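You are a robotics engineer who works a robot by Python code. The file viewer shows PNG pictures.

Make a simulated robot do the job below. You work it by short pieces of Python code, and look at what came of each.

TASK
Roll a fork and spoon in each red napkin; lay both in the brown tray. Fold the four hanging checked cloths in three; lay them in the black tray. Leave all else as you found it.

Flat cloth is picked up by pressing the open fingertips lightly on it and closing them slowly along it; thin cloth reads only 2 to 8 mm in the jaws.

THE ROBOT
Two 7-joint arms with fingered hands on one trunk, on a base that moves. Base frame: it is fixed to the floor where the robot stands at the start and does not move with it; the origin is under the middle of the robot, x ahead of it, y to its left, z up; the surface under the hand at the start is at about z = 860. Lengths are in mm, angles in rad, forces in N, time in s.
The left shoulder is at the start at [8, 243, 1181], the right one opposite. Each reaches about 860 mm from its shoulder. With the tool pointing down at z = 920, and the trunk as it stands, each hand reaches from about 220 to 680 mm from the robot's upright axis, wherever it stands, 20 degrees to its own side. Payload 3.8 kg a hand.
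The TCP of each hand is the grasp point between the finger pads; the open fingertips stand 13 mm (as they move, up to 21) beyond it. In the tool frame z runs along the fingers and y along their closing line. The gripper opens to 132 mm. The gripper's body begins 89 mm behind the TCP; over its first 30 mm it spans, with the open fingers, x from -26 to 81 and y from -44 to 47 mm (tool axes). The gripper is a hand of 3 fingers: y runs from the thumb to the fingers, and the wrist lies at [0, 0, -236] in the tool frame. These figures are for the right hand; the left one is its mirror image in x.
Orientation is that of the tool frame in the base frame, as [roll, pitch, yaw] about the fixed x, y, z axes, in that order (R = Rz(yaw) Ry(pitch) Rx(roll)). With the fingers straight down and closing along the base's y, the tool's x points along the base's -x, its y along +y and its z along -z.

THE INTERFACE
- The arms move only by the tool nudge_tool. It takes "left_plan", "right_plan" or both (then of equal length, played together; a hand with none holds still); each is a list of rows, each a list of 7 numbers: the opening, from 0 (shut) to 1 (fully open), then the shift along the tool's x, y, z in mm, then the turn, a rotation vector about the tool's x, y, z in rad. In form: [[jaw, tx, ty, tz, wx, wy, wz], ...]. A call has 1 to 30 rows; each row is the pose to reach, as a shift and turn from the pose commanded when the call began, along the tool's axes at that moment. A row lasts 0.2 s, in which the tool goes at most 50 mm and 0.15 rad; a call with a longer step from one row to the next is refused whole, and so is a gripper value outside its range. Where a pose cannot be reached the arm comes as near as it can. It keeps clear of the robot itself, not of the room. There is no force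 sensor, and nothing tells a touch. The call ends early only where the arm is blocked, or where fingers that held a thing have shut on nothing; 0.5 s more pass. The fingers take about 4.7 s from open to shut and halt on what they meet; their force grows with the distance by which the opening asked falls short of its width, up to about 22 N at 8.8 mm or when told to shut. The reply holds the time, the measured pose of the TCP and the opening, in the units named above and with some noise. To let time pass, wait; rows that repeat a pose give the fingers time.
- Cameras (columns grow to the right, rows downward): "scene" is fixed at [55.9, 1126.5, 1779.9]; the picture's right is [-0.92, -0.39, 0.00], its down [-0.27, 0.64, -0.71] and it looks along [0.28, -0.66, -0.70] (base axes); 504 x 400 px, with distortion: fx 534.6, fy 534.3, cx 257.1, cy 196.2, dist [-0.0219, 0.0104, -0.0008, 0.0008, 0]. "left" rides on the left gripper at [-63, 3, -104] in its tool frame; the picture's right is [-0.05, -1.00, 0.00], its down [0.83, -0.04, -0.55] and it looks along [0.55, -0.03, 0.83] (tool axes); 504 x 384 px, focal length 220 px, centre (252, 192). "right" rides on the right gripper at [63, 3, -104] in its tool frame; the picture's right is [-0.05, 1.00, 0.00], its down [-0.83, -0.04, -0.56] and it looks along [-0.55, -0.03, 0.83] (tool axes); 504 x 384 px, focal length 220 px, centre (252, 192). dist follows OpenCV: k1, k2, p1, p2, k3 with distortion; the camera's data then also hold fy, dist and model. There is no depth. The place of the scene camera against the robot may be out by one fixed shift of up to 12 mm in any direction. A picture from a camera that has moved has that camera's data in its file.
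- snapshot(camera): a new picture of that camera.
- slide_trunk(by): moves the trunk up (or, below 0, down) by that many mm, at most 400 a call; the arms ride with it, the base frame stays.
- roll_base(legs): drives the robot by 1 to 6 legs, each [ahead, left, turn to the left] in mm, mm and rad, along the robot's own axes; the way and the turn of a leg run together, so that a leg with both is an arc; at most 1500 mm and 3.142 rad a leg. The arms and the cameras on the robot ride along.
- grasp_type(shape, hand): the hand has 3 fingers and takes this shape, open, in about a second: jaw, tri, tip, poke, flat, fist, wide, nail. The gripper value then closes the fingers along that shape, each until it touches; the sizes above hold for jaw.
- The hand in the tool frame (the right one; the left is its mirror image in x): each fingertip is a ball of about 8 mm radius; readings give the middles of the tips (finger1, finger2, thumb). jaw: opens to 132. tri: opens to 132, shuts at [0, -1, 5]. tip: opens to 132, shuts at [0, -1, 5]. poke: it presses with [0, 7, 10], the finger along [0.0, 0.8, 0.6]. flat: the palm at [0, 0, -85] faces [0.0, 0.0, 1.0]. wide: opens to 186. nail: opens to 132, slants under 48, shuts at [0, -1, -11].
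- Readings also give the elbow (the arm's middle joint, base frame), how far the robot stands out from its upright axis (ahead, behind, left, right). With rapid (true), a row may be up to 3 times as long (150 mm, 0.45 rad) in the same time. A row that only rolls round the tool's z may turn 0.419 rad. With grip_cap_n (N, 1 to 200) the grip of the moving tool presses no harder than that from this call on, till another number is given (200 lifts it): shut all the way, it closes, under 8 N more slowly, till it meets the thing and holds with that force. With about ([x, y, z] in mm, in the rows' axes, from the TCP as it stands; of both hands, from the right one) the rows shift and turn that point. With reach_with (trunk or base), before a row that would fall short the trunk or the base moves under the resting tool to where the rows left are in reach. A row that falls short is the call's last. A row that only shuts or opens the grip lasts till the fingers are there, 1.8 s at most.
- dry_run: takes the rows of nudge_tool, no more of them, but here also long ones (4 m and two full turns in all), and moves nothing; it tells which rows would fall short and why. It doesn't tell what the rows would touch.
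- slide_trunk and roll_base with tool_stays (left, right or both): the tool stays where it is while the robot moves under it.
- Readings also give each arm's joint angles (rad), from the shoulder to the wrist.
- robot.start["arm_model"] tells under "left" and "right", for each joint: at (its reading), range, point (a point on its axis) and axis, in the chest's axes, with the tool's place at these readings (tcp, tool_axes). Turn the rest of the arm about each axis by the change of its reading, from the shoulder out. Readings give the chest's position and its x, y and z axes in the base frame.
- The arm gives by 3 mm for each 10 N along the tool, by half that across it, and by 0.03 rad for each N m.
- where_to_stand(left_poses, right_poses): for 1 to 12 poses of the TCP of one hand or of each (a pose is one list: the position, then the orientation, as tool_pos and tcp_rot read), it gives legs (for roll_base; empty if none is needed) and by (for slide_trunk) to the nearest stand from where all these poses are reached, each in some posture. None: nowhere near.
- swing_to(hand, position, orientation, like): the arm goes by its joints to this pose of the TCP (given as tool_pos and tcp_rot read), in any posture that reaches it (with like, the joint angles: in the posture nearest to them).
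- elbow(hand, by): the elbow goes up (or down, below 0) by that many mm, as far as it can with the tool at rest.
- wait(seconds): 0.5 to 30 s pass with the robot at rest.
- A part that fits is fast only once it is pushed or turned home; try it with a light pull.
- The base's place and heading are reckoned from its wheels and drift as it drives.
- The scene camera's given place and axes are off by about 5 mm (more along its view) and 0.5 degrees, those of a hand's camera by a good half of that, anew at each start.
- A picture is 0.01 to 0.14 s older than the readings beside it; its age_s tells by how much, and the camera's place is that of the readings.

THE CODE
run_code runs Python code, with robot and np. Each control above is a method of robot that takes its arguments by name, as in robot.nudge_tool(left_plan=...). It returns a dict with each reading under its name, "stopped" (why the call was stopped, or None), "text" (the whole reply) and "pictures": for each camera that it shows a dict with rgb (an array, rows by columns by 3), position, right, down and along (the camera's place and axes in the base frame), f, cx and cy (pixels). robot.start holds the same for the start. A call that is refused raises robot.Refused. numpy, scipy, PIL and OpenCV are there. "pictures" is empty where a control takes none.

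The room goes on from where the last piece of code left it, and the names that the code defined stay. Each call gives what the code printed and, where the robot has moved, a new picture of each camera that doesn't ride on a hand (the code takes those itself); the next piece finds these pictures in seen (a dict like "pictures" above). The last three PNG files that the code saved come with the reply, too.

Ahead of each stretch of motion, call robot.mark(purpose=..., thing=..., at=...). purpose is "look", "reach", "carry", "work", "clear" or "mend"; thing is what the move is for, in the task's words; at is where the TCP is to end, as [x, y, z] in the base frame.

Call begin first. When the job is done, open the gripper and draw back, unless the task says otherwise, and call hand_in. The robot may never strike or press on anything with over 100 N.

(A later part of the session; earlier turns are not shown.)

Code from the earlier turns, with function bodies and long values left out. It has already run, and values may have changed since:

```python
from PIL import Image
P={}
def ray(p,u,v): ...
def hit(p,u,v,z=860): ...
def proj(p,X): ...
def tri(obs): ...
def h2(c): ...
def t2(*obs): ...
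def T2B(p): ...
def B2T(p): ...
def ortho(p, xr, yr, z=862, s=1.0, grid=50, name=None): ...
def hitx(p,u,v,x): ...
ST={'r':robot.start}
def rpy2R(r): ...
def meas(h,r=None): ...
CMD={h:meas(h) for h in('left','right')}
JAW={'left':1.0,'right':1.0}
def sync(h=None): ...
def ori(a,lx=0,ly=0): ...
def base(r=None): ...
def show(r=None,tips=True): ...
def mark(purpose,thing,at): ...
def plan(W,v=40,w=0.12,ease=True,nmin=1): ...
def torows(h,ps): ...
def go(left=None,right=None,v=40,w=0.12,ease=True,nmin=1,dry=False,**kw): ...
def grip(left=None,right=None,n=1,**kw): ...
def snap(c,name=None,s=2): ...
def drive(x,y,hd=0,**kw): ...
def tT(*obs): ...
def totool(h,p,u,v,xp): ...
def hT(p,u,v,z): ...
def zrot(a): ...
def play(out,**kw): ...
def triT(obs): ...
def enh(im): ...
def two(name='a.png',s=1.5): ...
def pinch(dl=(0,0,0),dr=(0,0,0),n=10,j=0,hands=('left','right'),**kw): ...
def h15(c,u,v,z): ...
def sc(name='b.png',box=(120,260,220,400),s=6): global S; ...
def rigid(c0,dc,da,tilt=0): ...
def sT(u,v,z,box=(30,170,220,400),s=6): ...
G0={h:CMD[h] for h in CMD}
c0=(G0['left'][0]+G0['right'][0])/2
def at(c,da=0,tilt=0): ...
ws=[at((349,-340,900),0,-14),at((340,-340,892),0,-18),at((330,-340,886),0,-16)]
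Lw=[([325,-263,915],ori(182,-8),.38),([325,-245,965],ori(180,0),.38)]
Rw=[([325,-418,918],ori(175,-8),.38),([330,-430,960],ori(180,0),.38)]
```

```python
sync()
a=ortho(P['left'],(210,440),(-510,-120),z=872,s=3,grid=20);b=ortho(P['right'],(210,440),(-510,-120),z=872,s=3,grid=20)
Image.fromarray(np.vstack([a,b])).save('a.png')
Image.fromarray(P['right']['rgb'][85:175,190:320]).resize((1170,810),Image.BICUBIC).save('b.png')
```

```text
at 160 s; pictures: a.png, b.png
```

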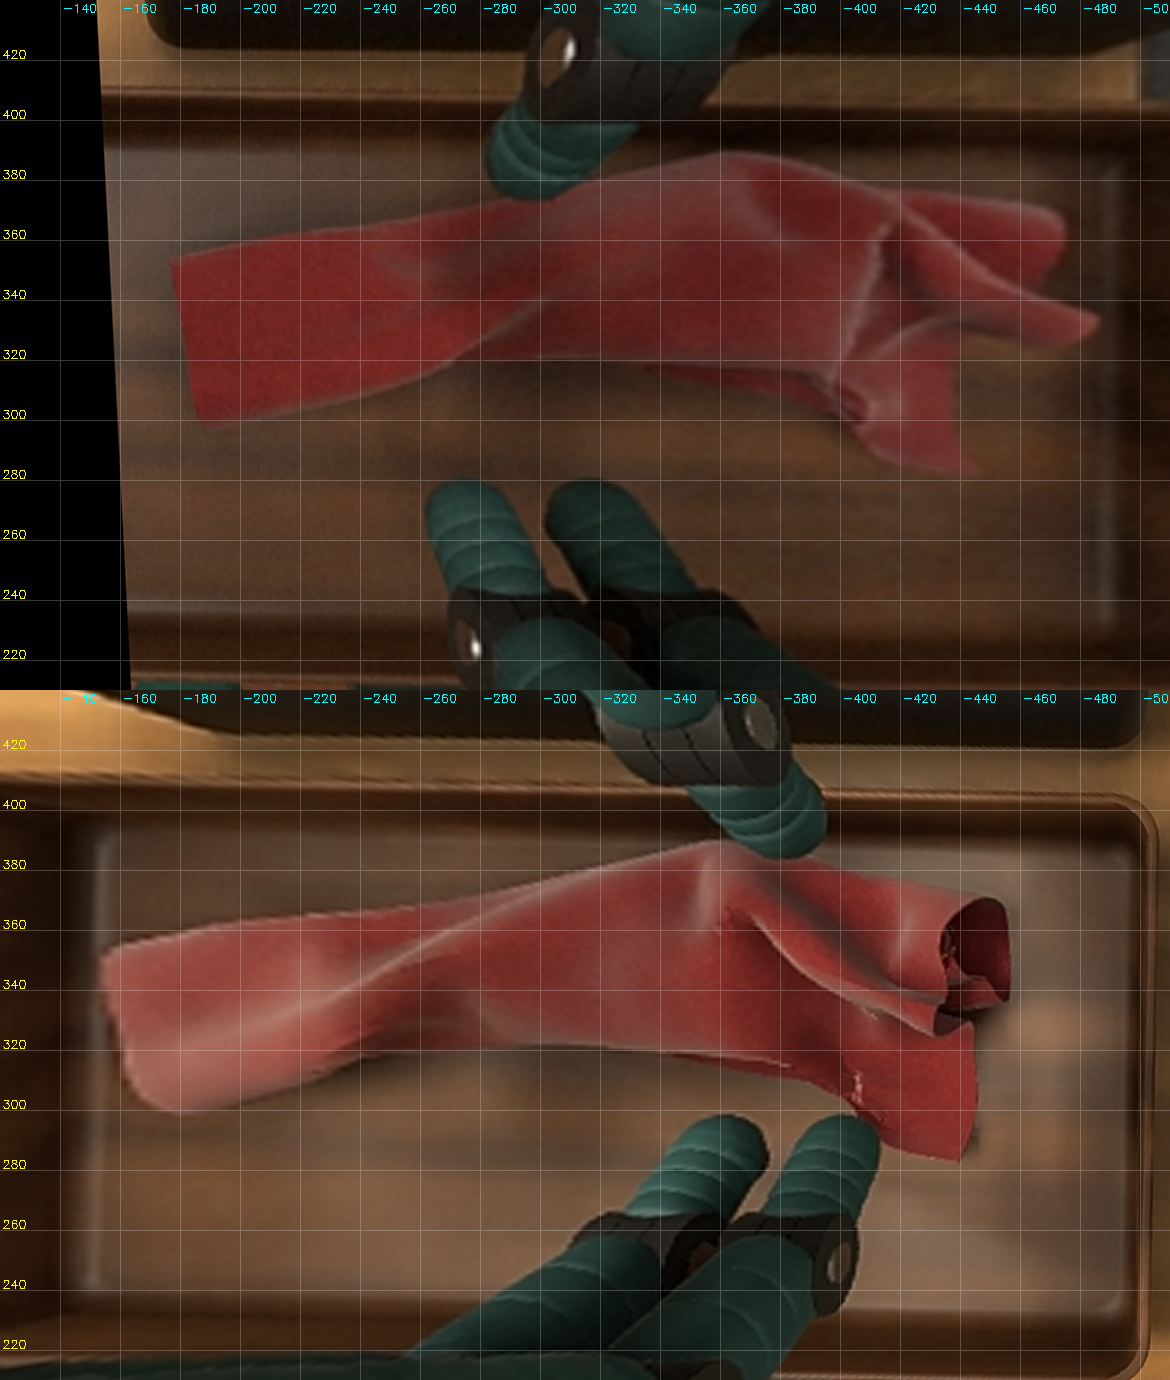

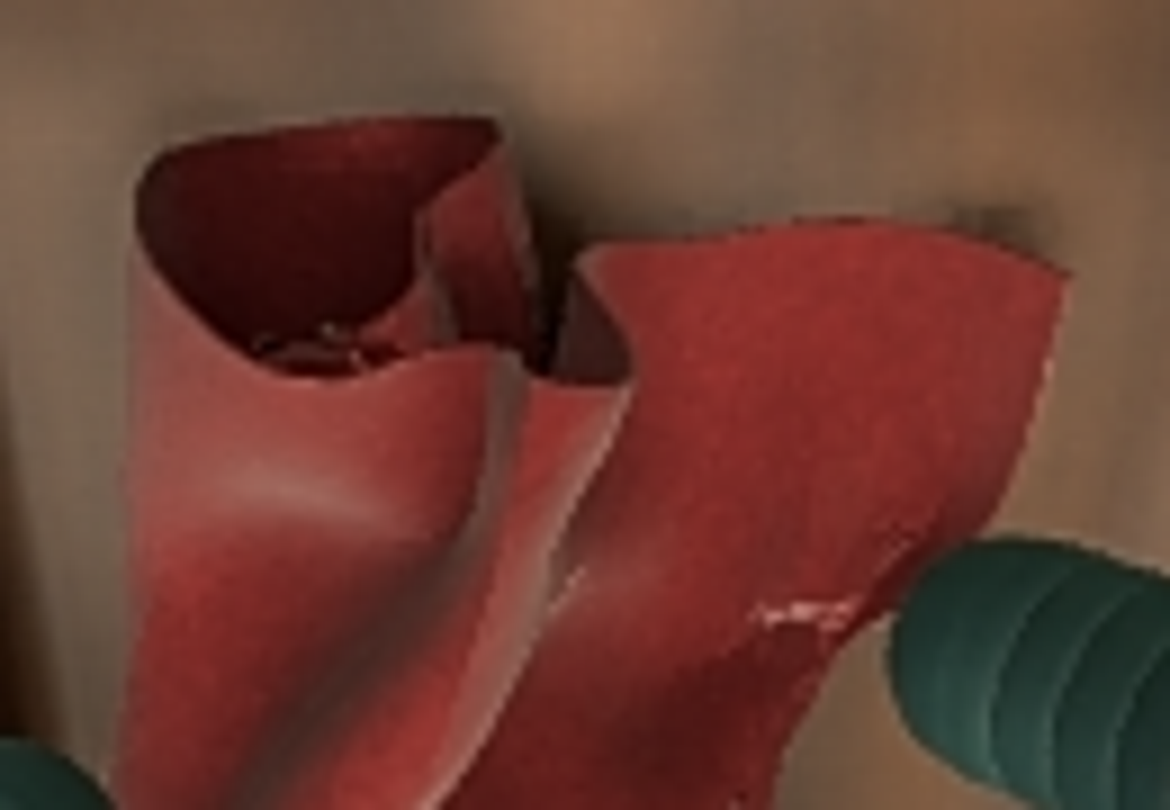

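```python
mark('mend','rolled red napkin',[344,-436,878])
Lw=[([342,-260,915],ori(182),.39),([344,-262,890],None,.39),([344,-262,875],None,.39)]
Rw=[([342,-435,915],ori(178),.38),([344,-436,892],None,.38),([344,-436,878],None,.38)]
go(left=Lw,right=Rw,v=[20,12,6]);show();two('a.png');
```

```text
left [ 343.5 -261.8  874.6] err [-0.5  0.2 -0.4] 0.4 gap 50.9 q [1.42, 0.58, -1.35, 1.93, -1.77, 1.5, 1.66] elb [ 332.6   35.1 1139.1]
   tips [[-12.6, 34.1, 4.7], [11.4, 32.6, 5.5], [-0.7, -34.7, 3.6]]
right [ 343.3 -436.   879.2] err [-0.7 -0.   1.2] 0.2 gap 48.4 q [1.36, 1.06, -1.39, 2.18, 1.4, -1.37, -1.69] elb [ 271.6 -718.7 1180.1]
   tips [[11.9, 32.7, 4.2], [-11.9, 33.2, 4.6], [-0.2, -33.1, 4.5]]
t 162.3 base [2.546, -270.584, 0.003] chest [ -20.  -274.2 1184.1]
at 162 s; pictures: scene, a.png
```

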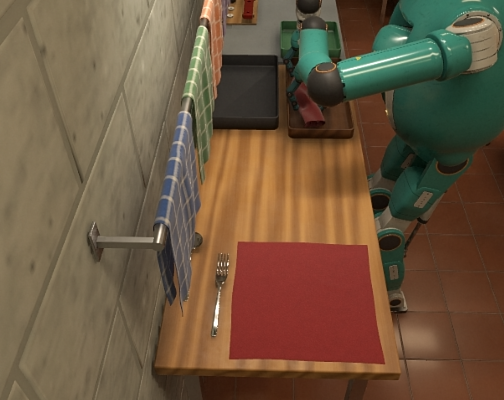

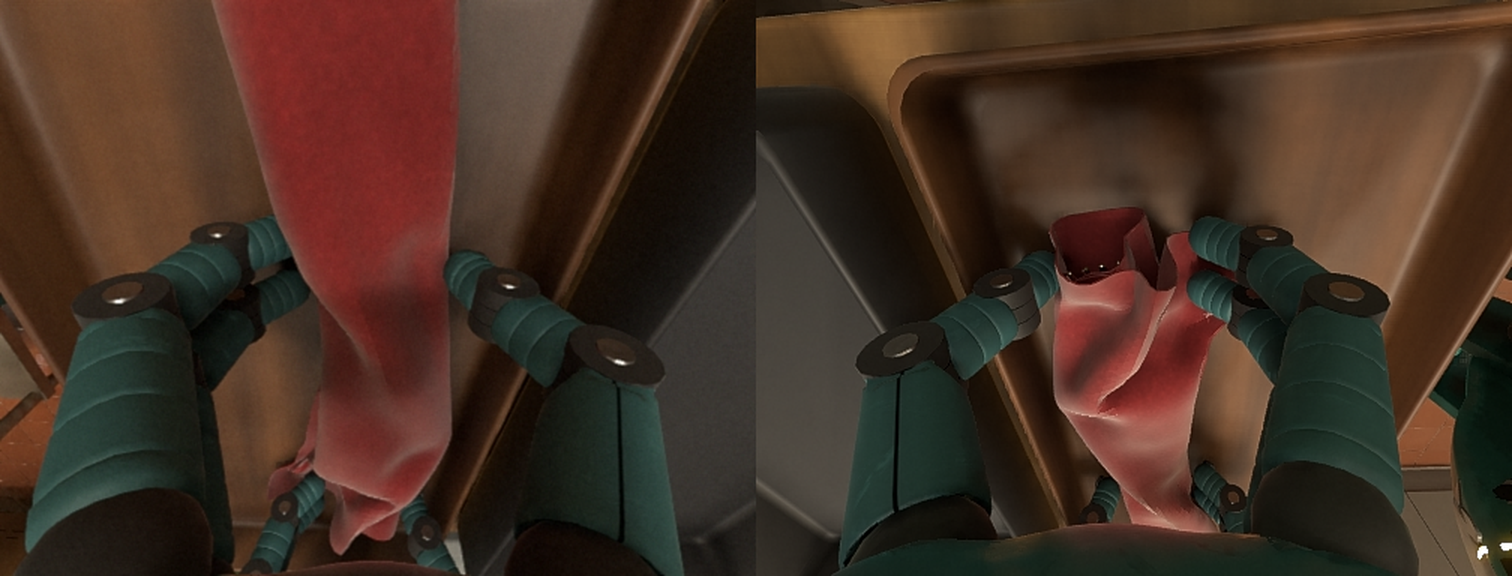

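```python
go(right=[([344,-435,880.3],ori(178,2),None)],v=3)
pinch((0,0,-2),(6,0,-3),n=9);show();two('a.png')
Image.fromarray(P['right']['rgb'][100:330,170:340]).resize((850,1150),Image.BICUBIC).save('b.png')
```

```text
STOPPED stopped in row 1 (right hand): the held thing left the tool; the commanded pose is now the measured one
clock: 163.9
left_tool_pos: [415.2, -118.4, 874.7]
left_tcp_rot: [3.14, 0.005, -1.157]
left_finger_gap: 45.2
left_shape: jaw
left_fingertips: [[-11.8, 29.3, 5.0], [12.3, 30.9, 6.0], [-0.4, -31.5, 4.0]]
left_joint angles: [1.421, 0.579, -1.347, 1.93, -1.775, 1.503, 1.67]
left_elbow: [297.1, 153.9, 1138.0]
right_tool_pos: [479.4, -279.7, 879.9]
right_tcp_rot: [3.105, -0.007, -1.23]
right_finger_gap: 43.7
right_shape: jaw
right_fingertips: [[11.9, 28.7, 5.1], [-11.9, 30.8, 5.9], [0.3, -30.5, 4.0]]
right_joint angles: [1.368, 1.049, -1.389, 2.147, 1.445, -1.384, -1.717]
right_elbow: [516.0, -566.0, 1180.0]
left joints allow a turn about the tool's z of: [4.712, -1.396]
right joints allow a turn about the tool's z of: [4.712, -1.222]
trunk travel left (down, up): [-482.0, -1.0]
robot x, y, heading: [101.1, -251.0, 0.377]
stands out: [420.0, 280.0, 360.0, 510.0]
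chest position: [82.0, -262.4, 1184.1]
chest axes: [[0.9242, 0.3637, -0.1165], [-0.3662, 0.9305, 0.0], [0.1084, 0.0427, 0.9932]]
stopped in row 1 (right hand): the held thing left the tool; the commanded pose is now the measured one
STOPPED stopped in row 1 (right hand): the held thing left the tool; the commanded pose is now the measured one
left [ 343.4 -261.7  874.7] err [0. 0. 0.] 0.0 gap 45.2 q [1.42, 0.58, -1.35, 1.93, -1.77, 1.5, 1.67] elb [ 332.8   34.9 1138. ]
   tips [[-11.8, 29.3, 5.0], [12.3, 30.9, 6.0], [-0.4, -31.5, 4.0]]
right [ 344.3 -435.3  879.9] err [0. 0. 0.] 0.0 gap 43.7 q [1.37, 1.05, -1.39, 2.15, 1.45, -1.38, -1.72] elb [ 273.9 -715.3 1180. ]
   tips [[11.9, 28.7, 5.1], [-11.9, 30.8, 5.9], [0.3, -30.5, 4.0]]
t 163.9 base [2.546, -270.584, 0.003] chest [ -19.4 -274.2 1184.1]
at 164 s; pictures: scene, a.png, b.png
```

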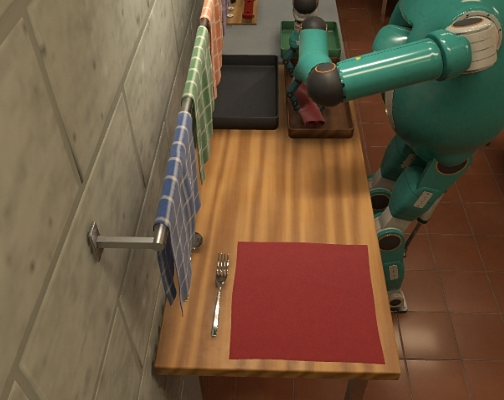

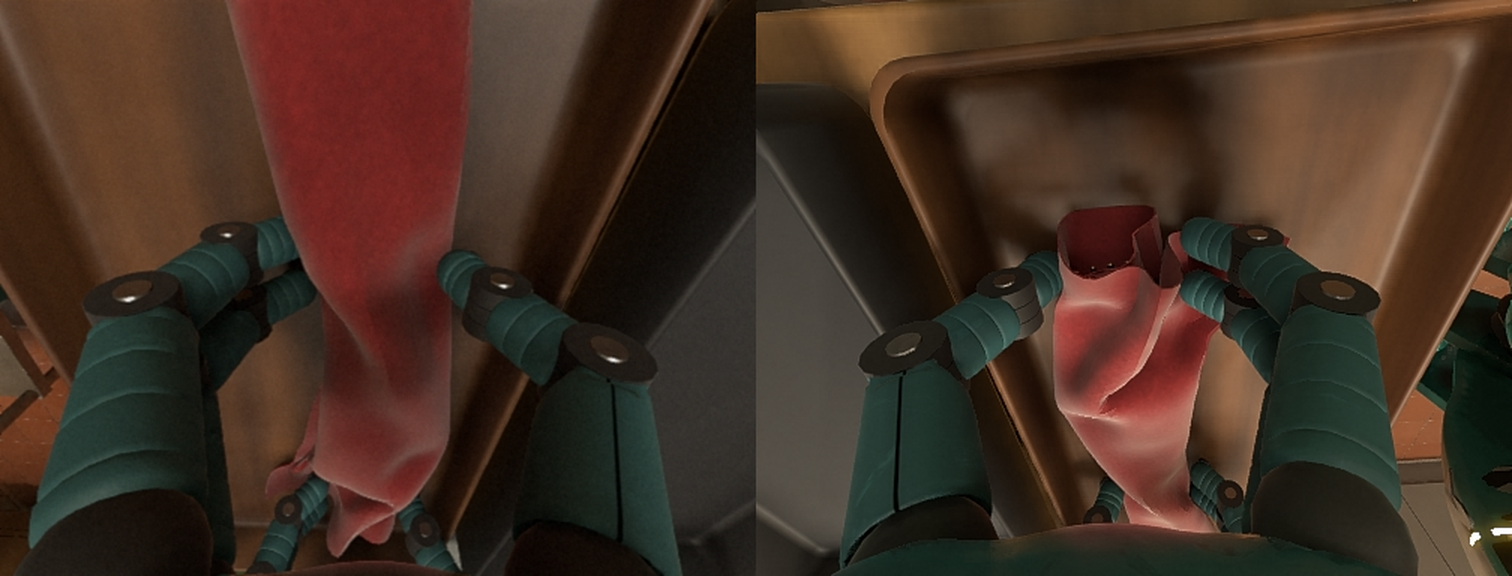

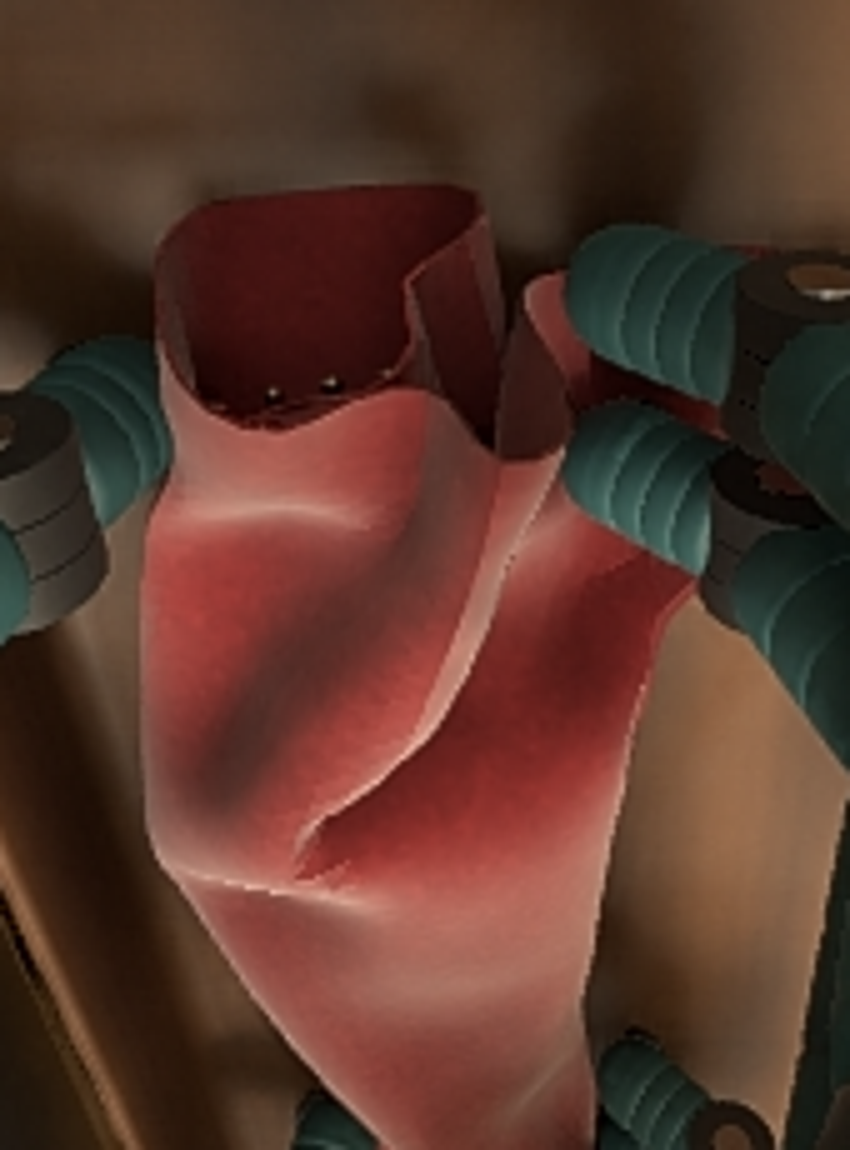

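```python
def pinch(dl=(0,0,0),dr=(0,0,0),n=None,j=0,hands=('left','right'),**kw):
    if n is None: n=int(np.ceil(max(ST['r'][h+'_finger_gap'] for h in hands)/5.6))+2
    out={}
    for h,d in(('left',dl),('right',dr)):
        if h in hands:
            p,R=CMD[h];out[h]=[(p+np.array(d,float)*(i+1)/n,R,j) for i in range(n)]
    return play(out,**kw)
pinch((0,0,-2),(6,0,-3));show();two('a.png')
Image.fromarray(P['right']['rgb'][100:330,170:340]).resize((850,1150),Image.BICUBIC).save('b.png')
```

```text
left [ 343.5 -261.6  877.1] err [0.2 0.1 4.4] 0.2 gap 0.7 q [1.42, 0.58, -1.34, 1.93, -1.77, 1.51, 1.67] elb [ 332.8   35.1 1140.2]
   tips [[-11.1, 9.1, 6.3], [12.2, 6.8, 6.4], [-0.2, -11.9, 4.2]]
right [ 349.4 -434.7  881.1] err [-0.9  0.6  4.2] 0.1 gap 0.0 q [1.37, 1.04, -1.39, 2.12, 1.45, -1.38, -1.74] elb [ 275.5 -713.6 1180. ]
   tips [[12.2, 4.8, 5.8], [-12.3, 4.2, 6.4], [0.0, -7.5, 4.8]]
t 172.4 base [2.546, -270.584, 0.003] chest [ -20.1 -274.2 1184.1]
at 172 s; pictures: scene, a.png, b.png
```

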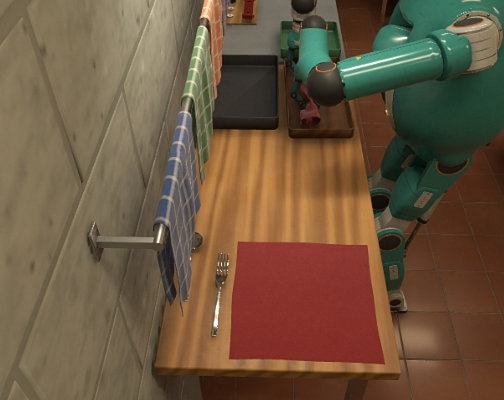

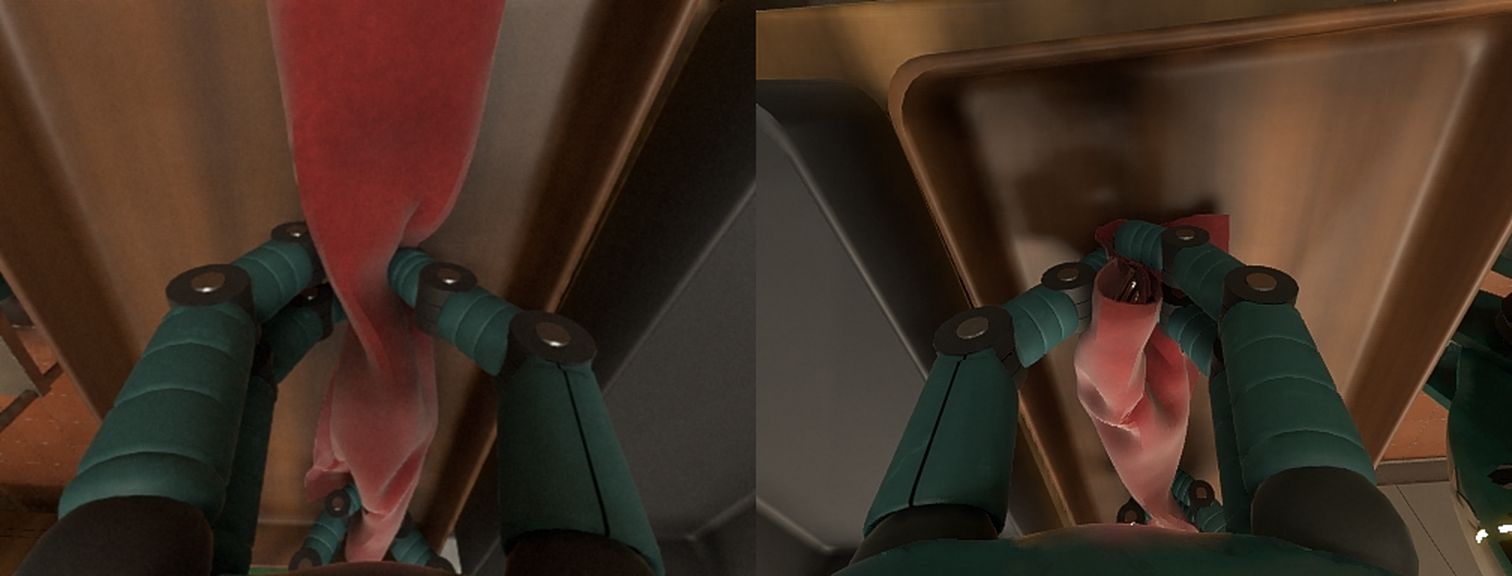

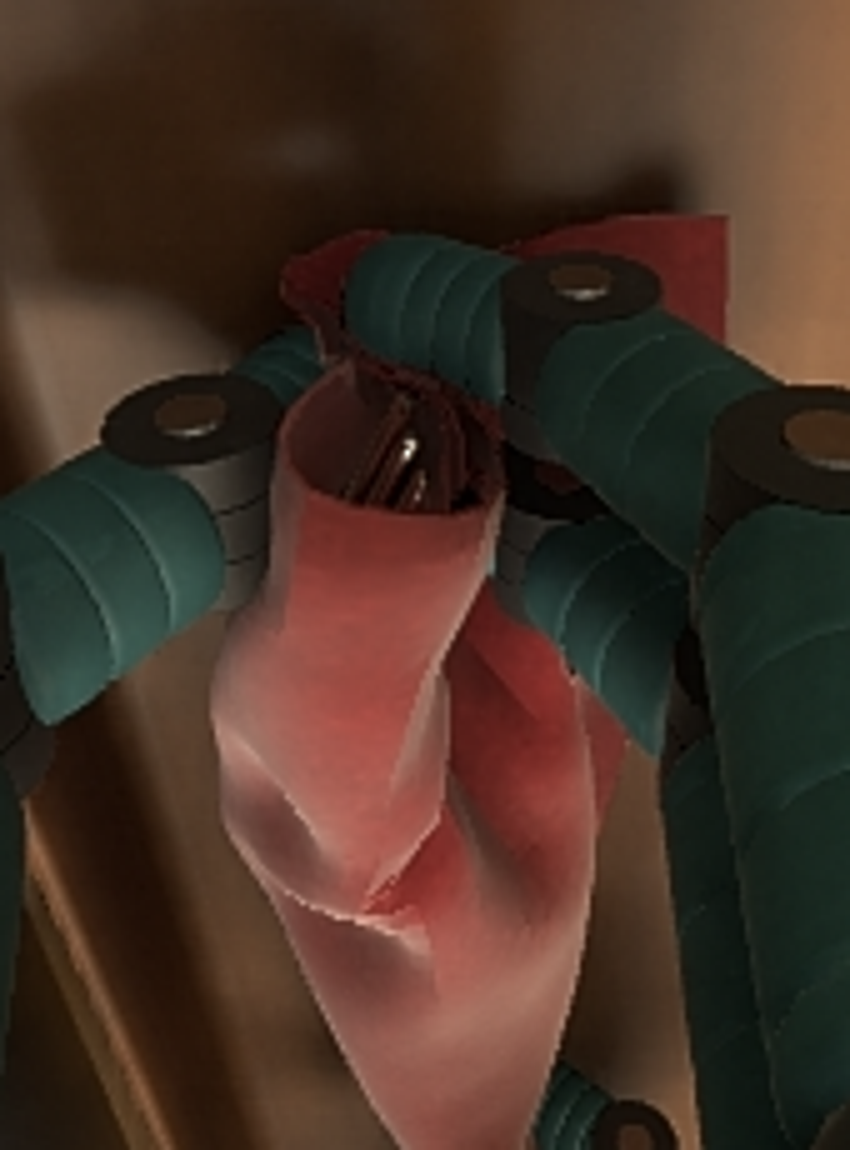

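```python
JAW['left']=0;JAW['right']=0
G0={h:CMD[h] for h in CMD};c0=(G0['left'][0]+G0['right'][0])/2;print(c0)
ws=[at(c0+(0,0,20)),at(c0+(5,0,52))]
go(left=[w['left'] for w in ws],right=[w['right'] for w in ws],v=10);show();two('a.png');sc('c.png',(50,150,270,370),9)
Image.fromarray(P['right']['rgb'][100:330,170:340]).resize((850,1150),Image.BICUBIC).save('b.png')
```

```text
[ 346.8 -348.5  874.8]
left [ 348.5 -261.4  926.7] err [0.1 0.4 2. ] 0.1 gap 0.4 q [1.5, 0.61, -1.27, 1.95, -1.67, 1.57, 1.67] elb [ 336.1   35.7 1167.9]
   tips [[-12.3, 4.7, 4.2], [12.1, 3.6, 4.9], [0.6, -10.3, 4.3]]
right [ 355.1 -435.3  931.1] err [-0.2  0.1  2.2] 0.2 gap 0.0 q [1.45, 1.08, -1.32, 2.14, 1.57, -1.45, -1.75] elb [ 273.4 -716.3 1206.9]
   tips [[12.2, 4.8, 5.8], [-12.3, 4.2, 6.4], [0.0, -7.5, 4.8]]
t 174.4 base [2.546, -270.584, 0.003] chest [ -19.3 -274.3 1184.1]
at 175 s; pictures: scene, a.png, c.png, b.png
```

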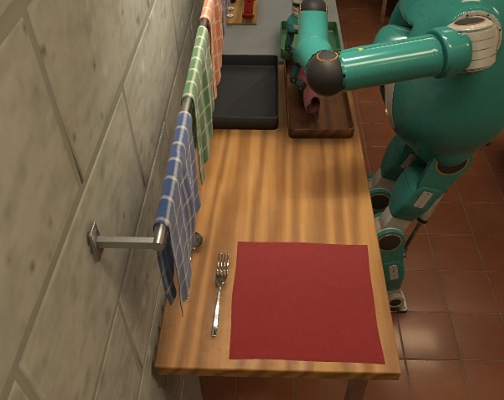

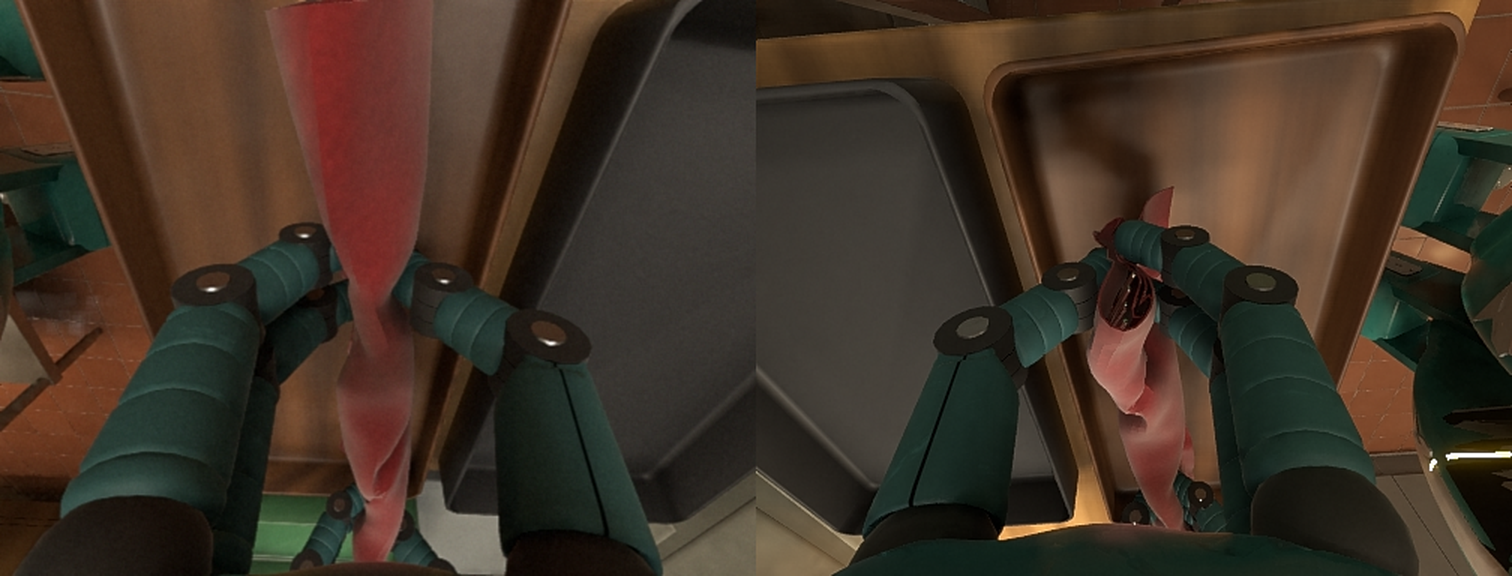

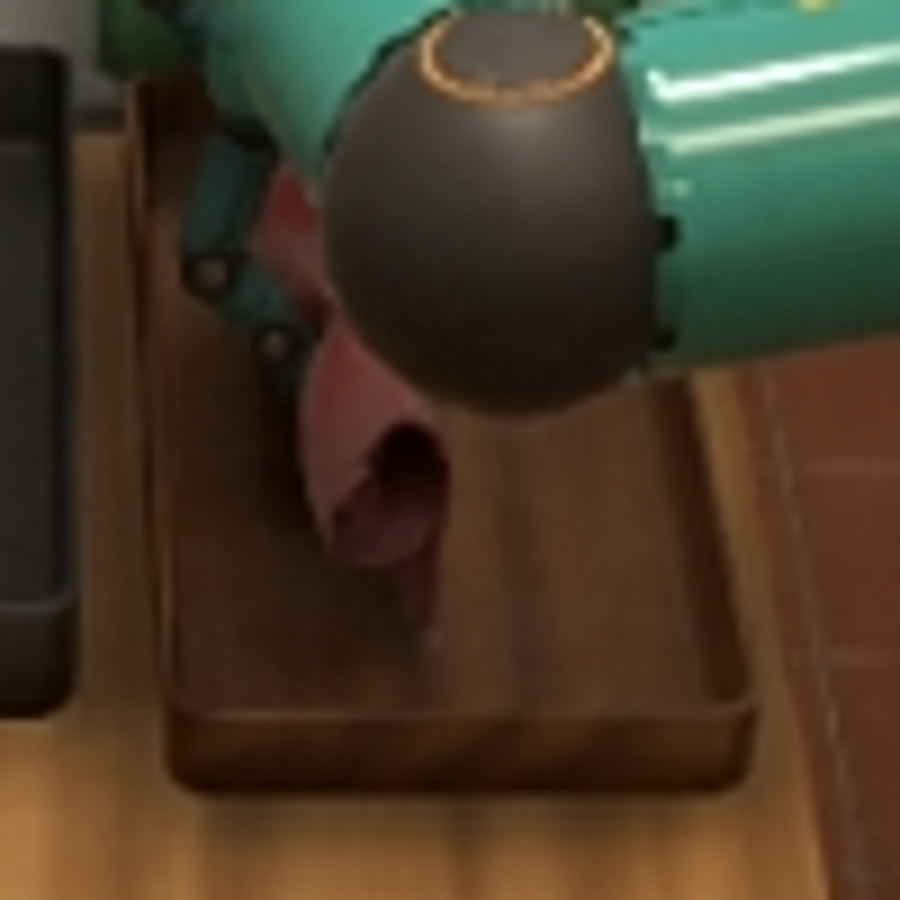

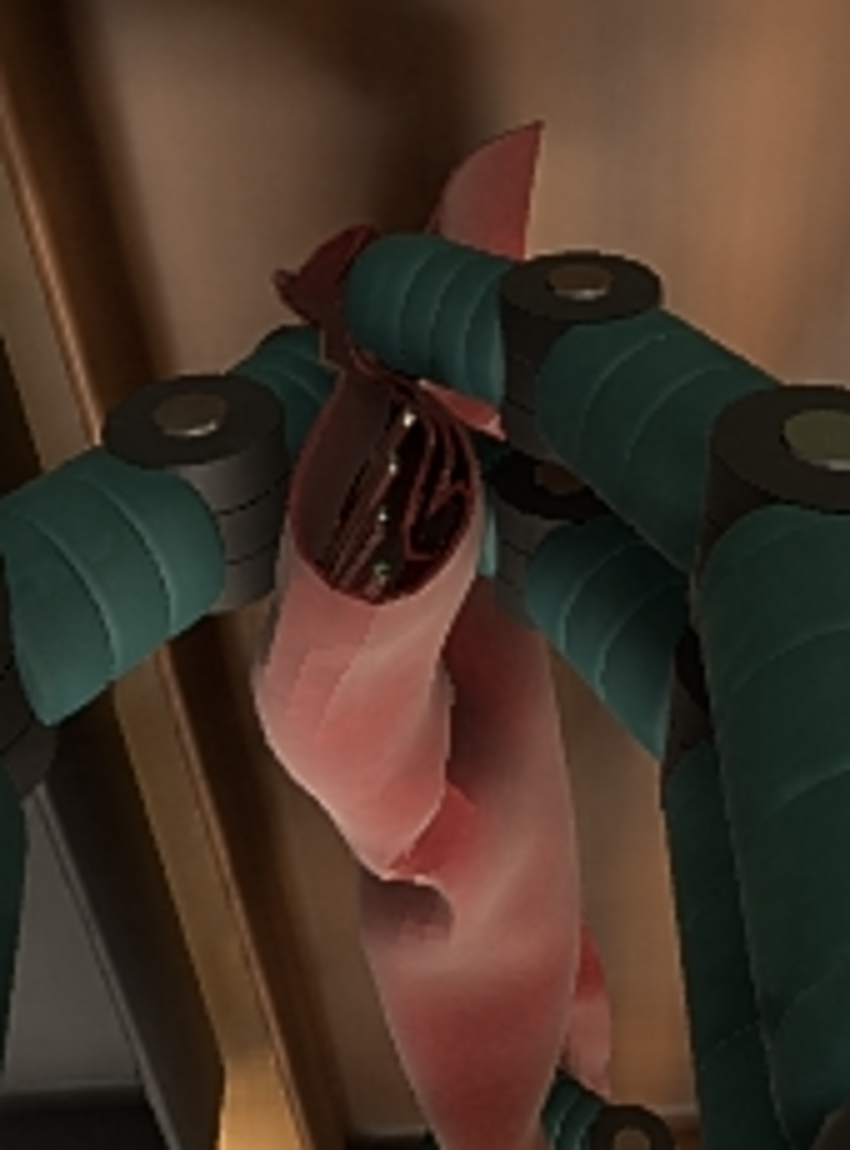

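```python
sync();G0={h:CMD[h] for h in CMD};c0=(G0['left'][0]+G0['right'][0])/2;print(c0)
y=c0[1]+5
ws=[at((352,y,914),0,-8),at((325,y,900),0,-8),at((292,y,891),-1,0),at((272,y,887),-2,8)]
go(left=[w['left'] for w in ws],right=[w['right'] for w in ws],v=9,w=.07,dry=True)
mark('mend','rolled red napkin',[272,y,887])
go(left=[w['left'] for w in ws],right=[w['right'] for w in ws],v=9,w=.07);show();two('a.png');sc('c.png',(50,150,270,370),9)
Image.fromarray(P['right']['rgb'][100:330,170:340]).resize((850,1150),Image.BICUBIC).save('b.png')
```

```text
[ 351.8 -348.3  928.9]
13 rows; every row is in reach
left fingertips at the last pose, as now bent (base frame): [[337.0, -131.0, 881.0], [347.0, -153.0, 880.0], [355.0, -136.0, 879.0]]
right fingertips at the last pose, as now bent (base frame): [[409.0, -315.0, 884.0], [403.0, -292.0, 884.0], [417.0, -300.0, 883.0]]
left [ 271.9 -256.4  885.2] err [ 0.5 -0.1  0.3] 0.2 gap 0.4 q [1.39, 0.59, -1.31, 2.08, -1.66, 1.54, 1.76] elb [ 330.    39.2 1129.9]
   tips [[-11.7, 5.4, 5.2], [12.1, 3.6, 4.9], [-0.3, -10.1, 3.6]]
right [ 273.  -430.4  889.3] err [ 0.4 -0.1  0.2] 0.2 gap 0.0 q [1.36, 1.07, -1.38, 2.29, 1.55, -1.41, -1.58] elb [ 271.1 -719.6 1180. ]
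   tips [[12.2, 4.8, 5.8], [-12.3, 4.2, 6.4], [0.0, -7.5, 4.8]]
t 178.3 base [2.546, -270.584, 0.003] chest [ -19.3 -274.3 1184. ]
at 179 s; pictures: scene, a.png, c.png, b.png
```

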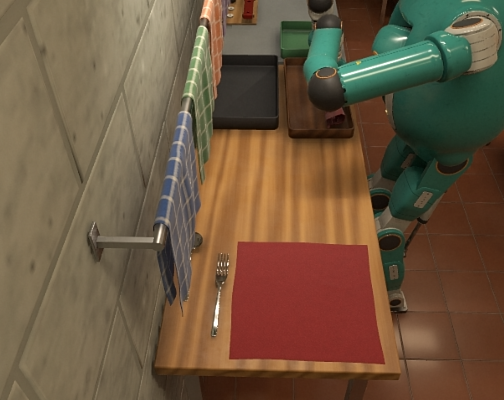

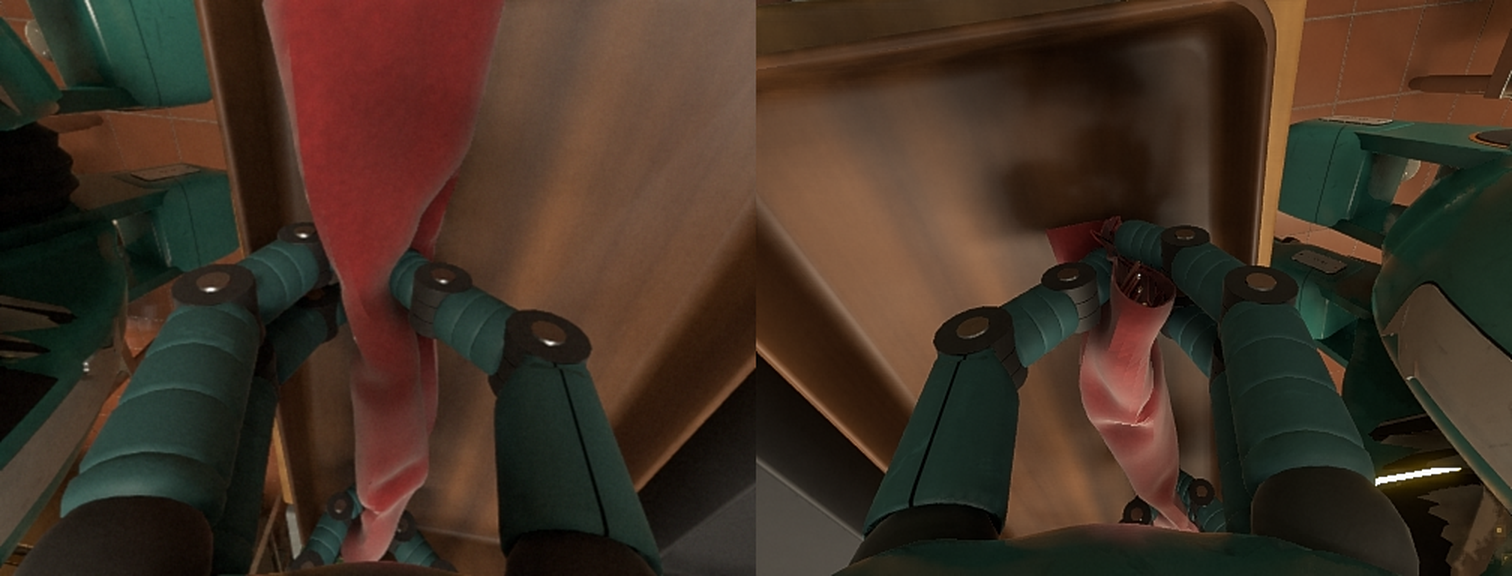

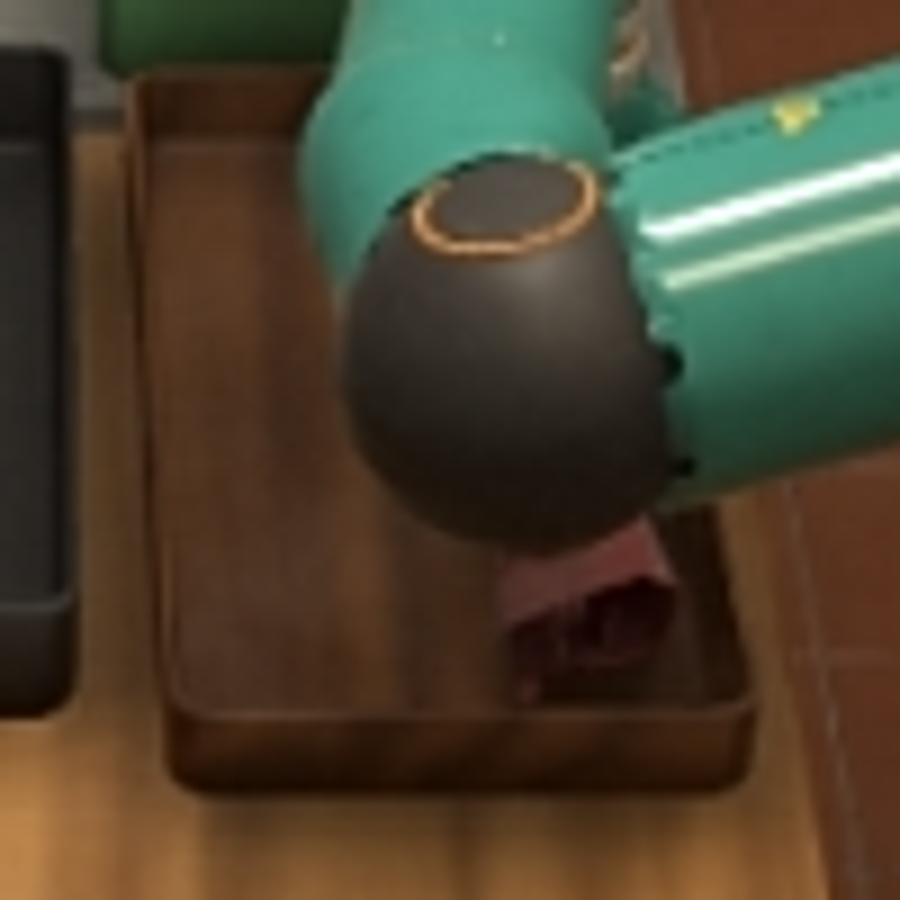

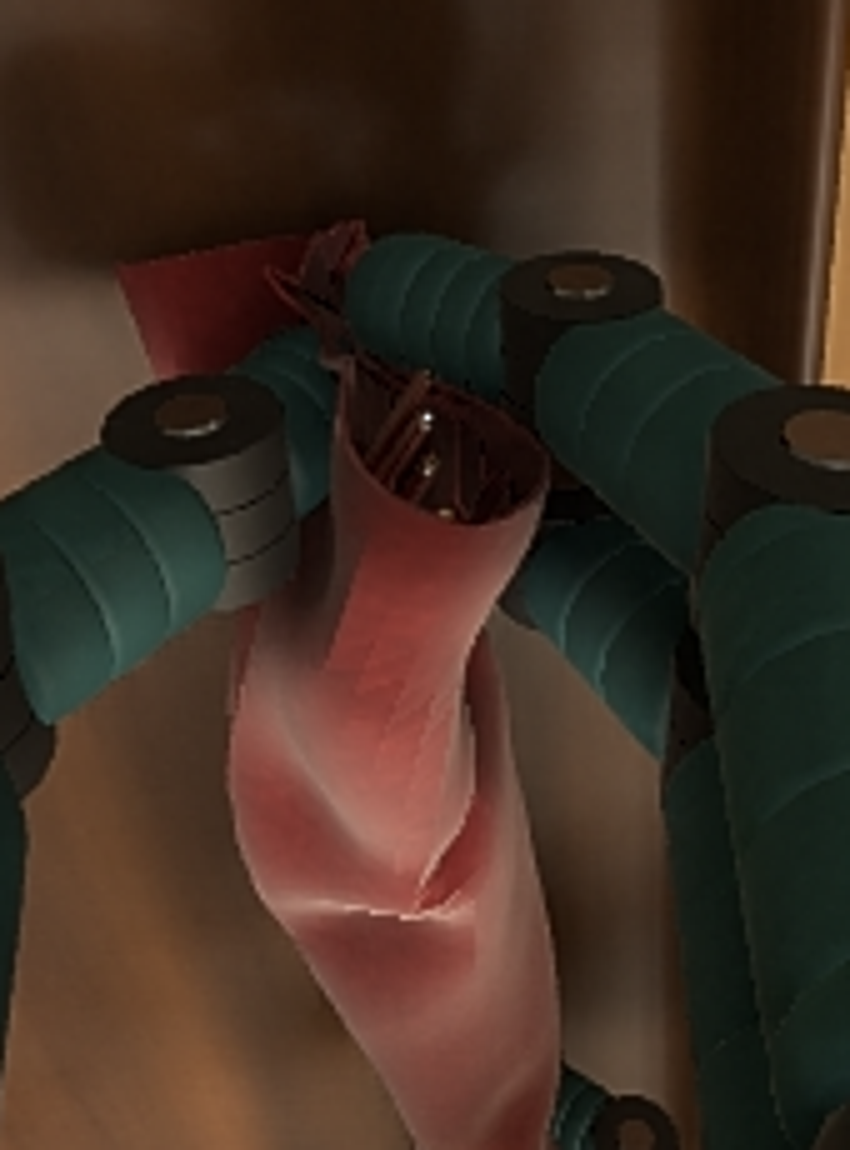

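```python
ws=[at((268,y,889),-2,30)]
go(left=[w['left'] for w in ws],right=[w['right'] for w in ws],v=9,w=.09,dry=True)
go(left=[w['left'] for w in ws],right=[w['right'] for w in ws],v=9,w=.09);show();two('b.png')
mark('clear','rolled red napkin',[300,-250,965])
def wj(ws,js,h): return [(w[h][0],w[h][1],j) for w,j in zip(ws,js)]
ws=[at((271,y,893),-2,28),at((277,y,900),-2,22),at((290,y,935),-2,10),at((300,y,970),-2,0)];js=[.25,.42,.45,.45]
go(left=wj(ws,js,'left'),right=wj(ws,js,'right'),v=[1.0,2.2,14,20],w=.09);show();two('a.png');sc('c.png',(50,150,270,370),9)
```

```text
6 rows; every row is in reach
left fingertips at the last pose, as now bent (base frame): [[331.0, -133.0, 885.0], [341.0, -155.0, 885.0], [349.0, -139.0, 879.0]]
right fingertips at the last pose, as now bent (base frame): [[405.0, -316.0, 889.0], [398.0, -293.0, 887.0], [411.0, -302.0, 883.0]]
left [ 267.7 -256.4  887.5] err [ 1.  -0.1  0.3] 0.2 gap 0.2 q [1.32, 0.55, -1.25, 1.77, -1.33, 1.61, 1.47] elb [ 325.2   34.8 1106.9]
   tips [[-12.6, 6.7, 5.8], [12.1, 3.6, 4.9], [-0.3, -10.1, 3.6]]
right [ 270.  -429.8  891. ] err [0.6 0.5 0.2] 0.3 gap 0.0 q [1.33, 0.96, -1.37, 1.96, 1.92, -1.55, -1.85] elb [ 284.8 -698.1 1158.1]
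   tips [[12.2, 4.8, 5.8], [-12.3, 4.2, 6.4], [0.0, -7.5, 4.8]]
t 180.3 base [2.546, -270.584, 0.003] chest [ -19.  -274.1 1183.7]
left [ 299.1 -256.6  967.4] err [-0.6 -0.3 -0.4] 0.3 gap 58.7 q [1.55, 0.64, -1.21, 2.13, -1.58, 1.62, 1.81] elb [ 338.2   38.2 1189.9]
   tips [[-12.5, 37.5, 6.4], [12.1, 36.5, 5.0], [-0.4, -39.6, 4.2]]
right [ 300.6 -430.1  972.5] err [0.3 0.2 0.3] 0.2 gap 58.7 q [1.52, 1.14, -1.26, 2.34, 1.67, -1.49, -1.55] elb [ 265.6 -723.1 1233.1]
   tips [[12.0, 37.4, 4.9], [-11.1, 37.0, 5.2], [0.0, -38.0, 3.7]]
t 183.9 base [2.546, -270.584, 0.003] chest [ -18.9 -274.2 1183.6]
at 184 s; pictures: scene, b.png, a.png, c.png
```

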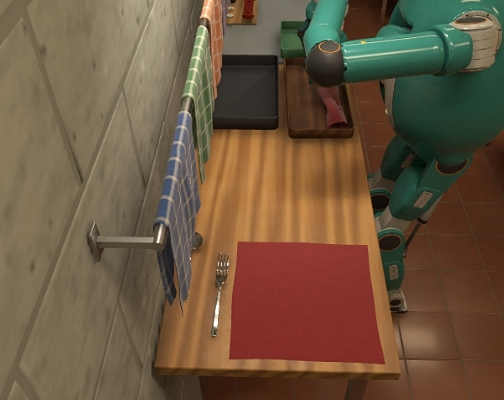

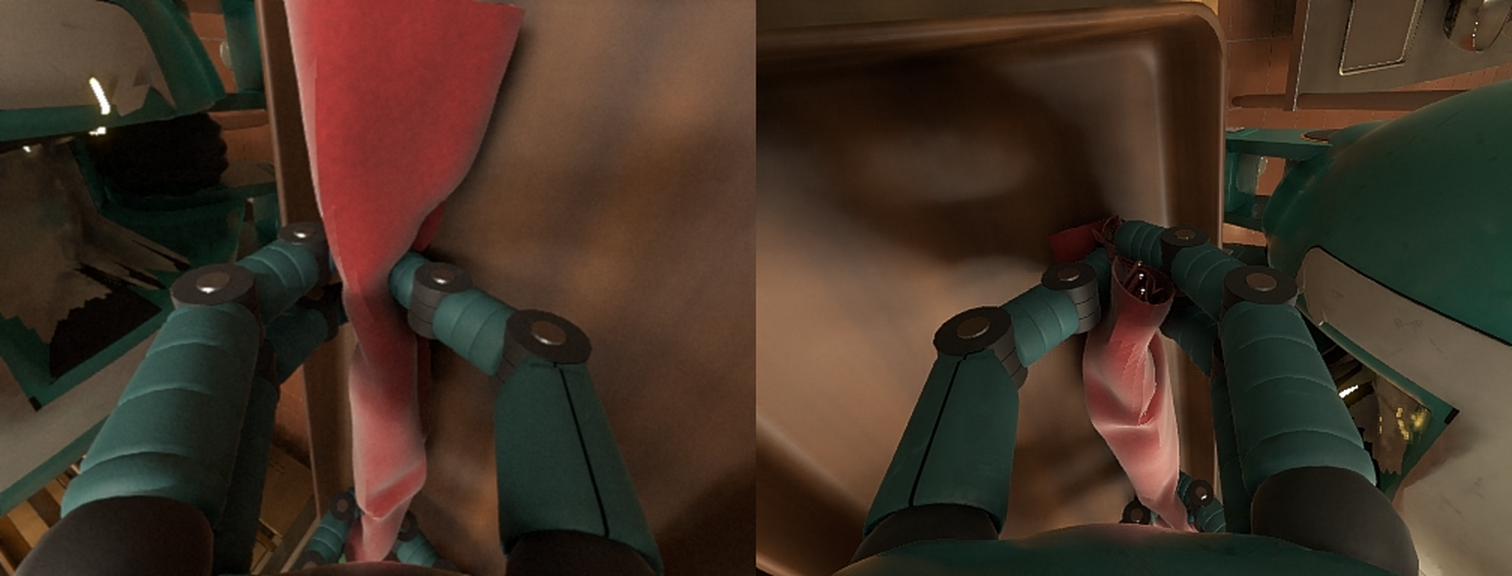

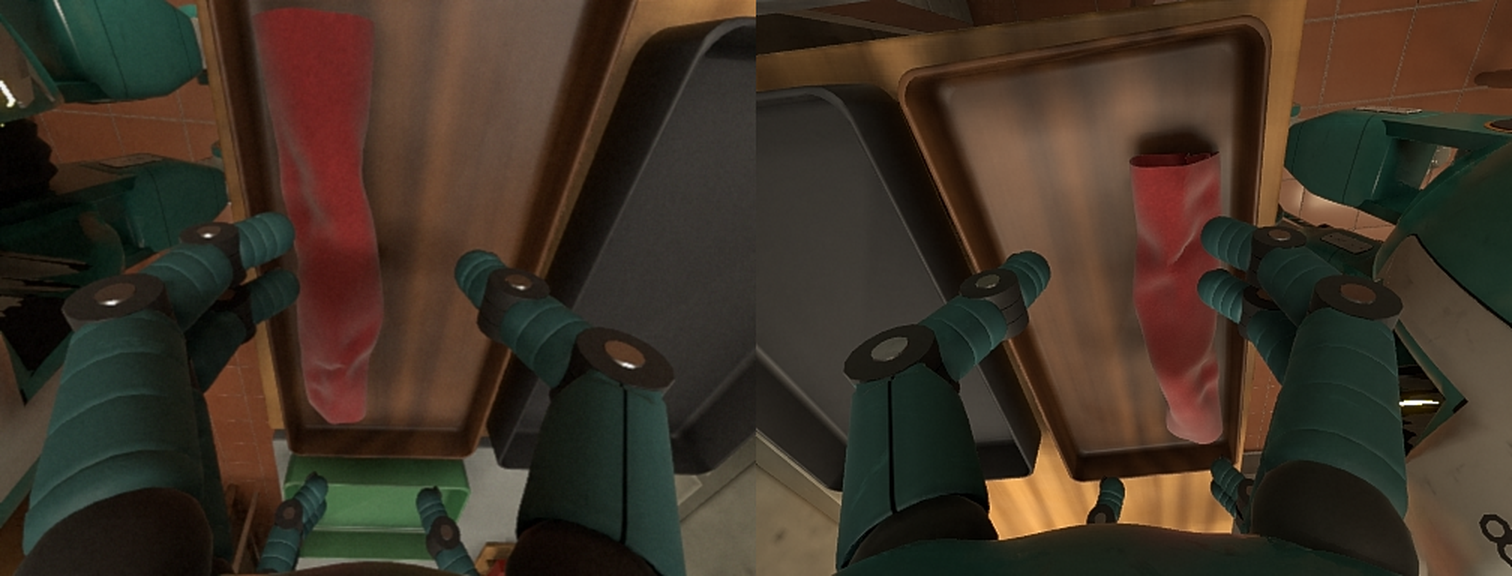

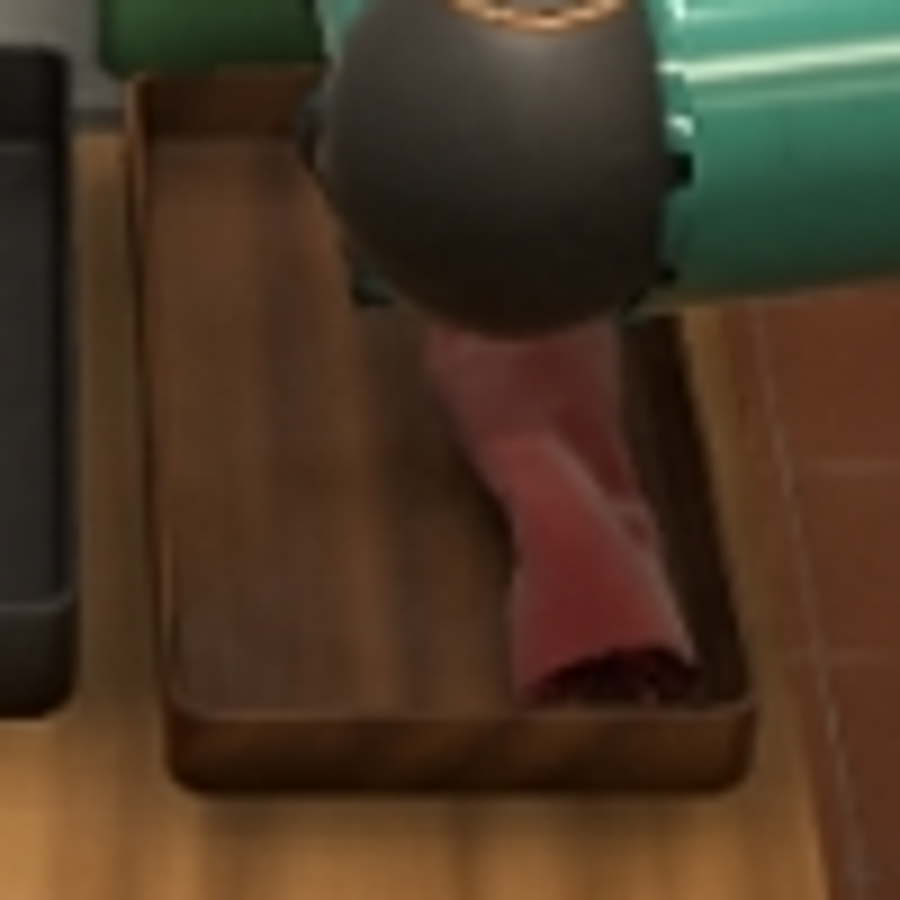

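```python
a=ortho(P['left'],(210,440),(-510,-120),z=876,s=3,grid=20);b=ortho(P['right'],(210,440),(-510,-120),z=876,s=3,grid=20)
Image.fromarray(np.vstack([a,b])).save('a.png')
ims=[snap('right')['rgb'].astype(float) for i in range(6)];m=np.mean(ims,0)
Image.fromarray(np.clip((m[85:135,240:320]/255)**.6*255,0,255).astype(np.uint8)).resize((1120,700),Image.BICUBIC).save('b.png')
ims=[snap('scene')['rgb'].astype(float) for i in range(6)];m=np.mean(ims,0)
Image.fromarray(np.clip((m[110:140,318:355]/255)**.5*255,0,255).astype(np.uint8)).resize((925,750),Image.BICUBIC).save('c.png')
print(ST['r']['clock'],robot.snapshot(camera='left').get('clock'))
```

```text
183.9 None
at 184 s; pictures: a.png, b.png, c.png
```

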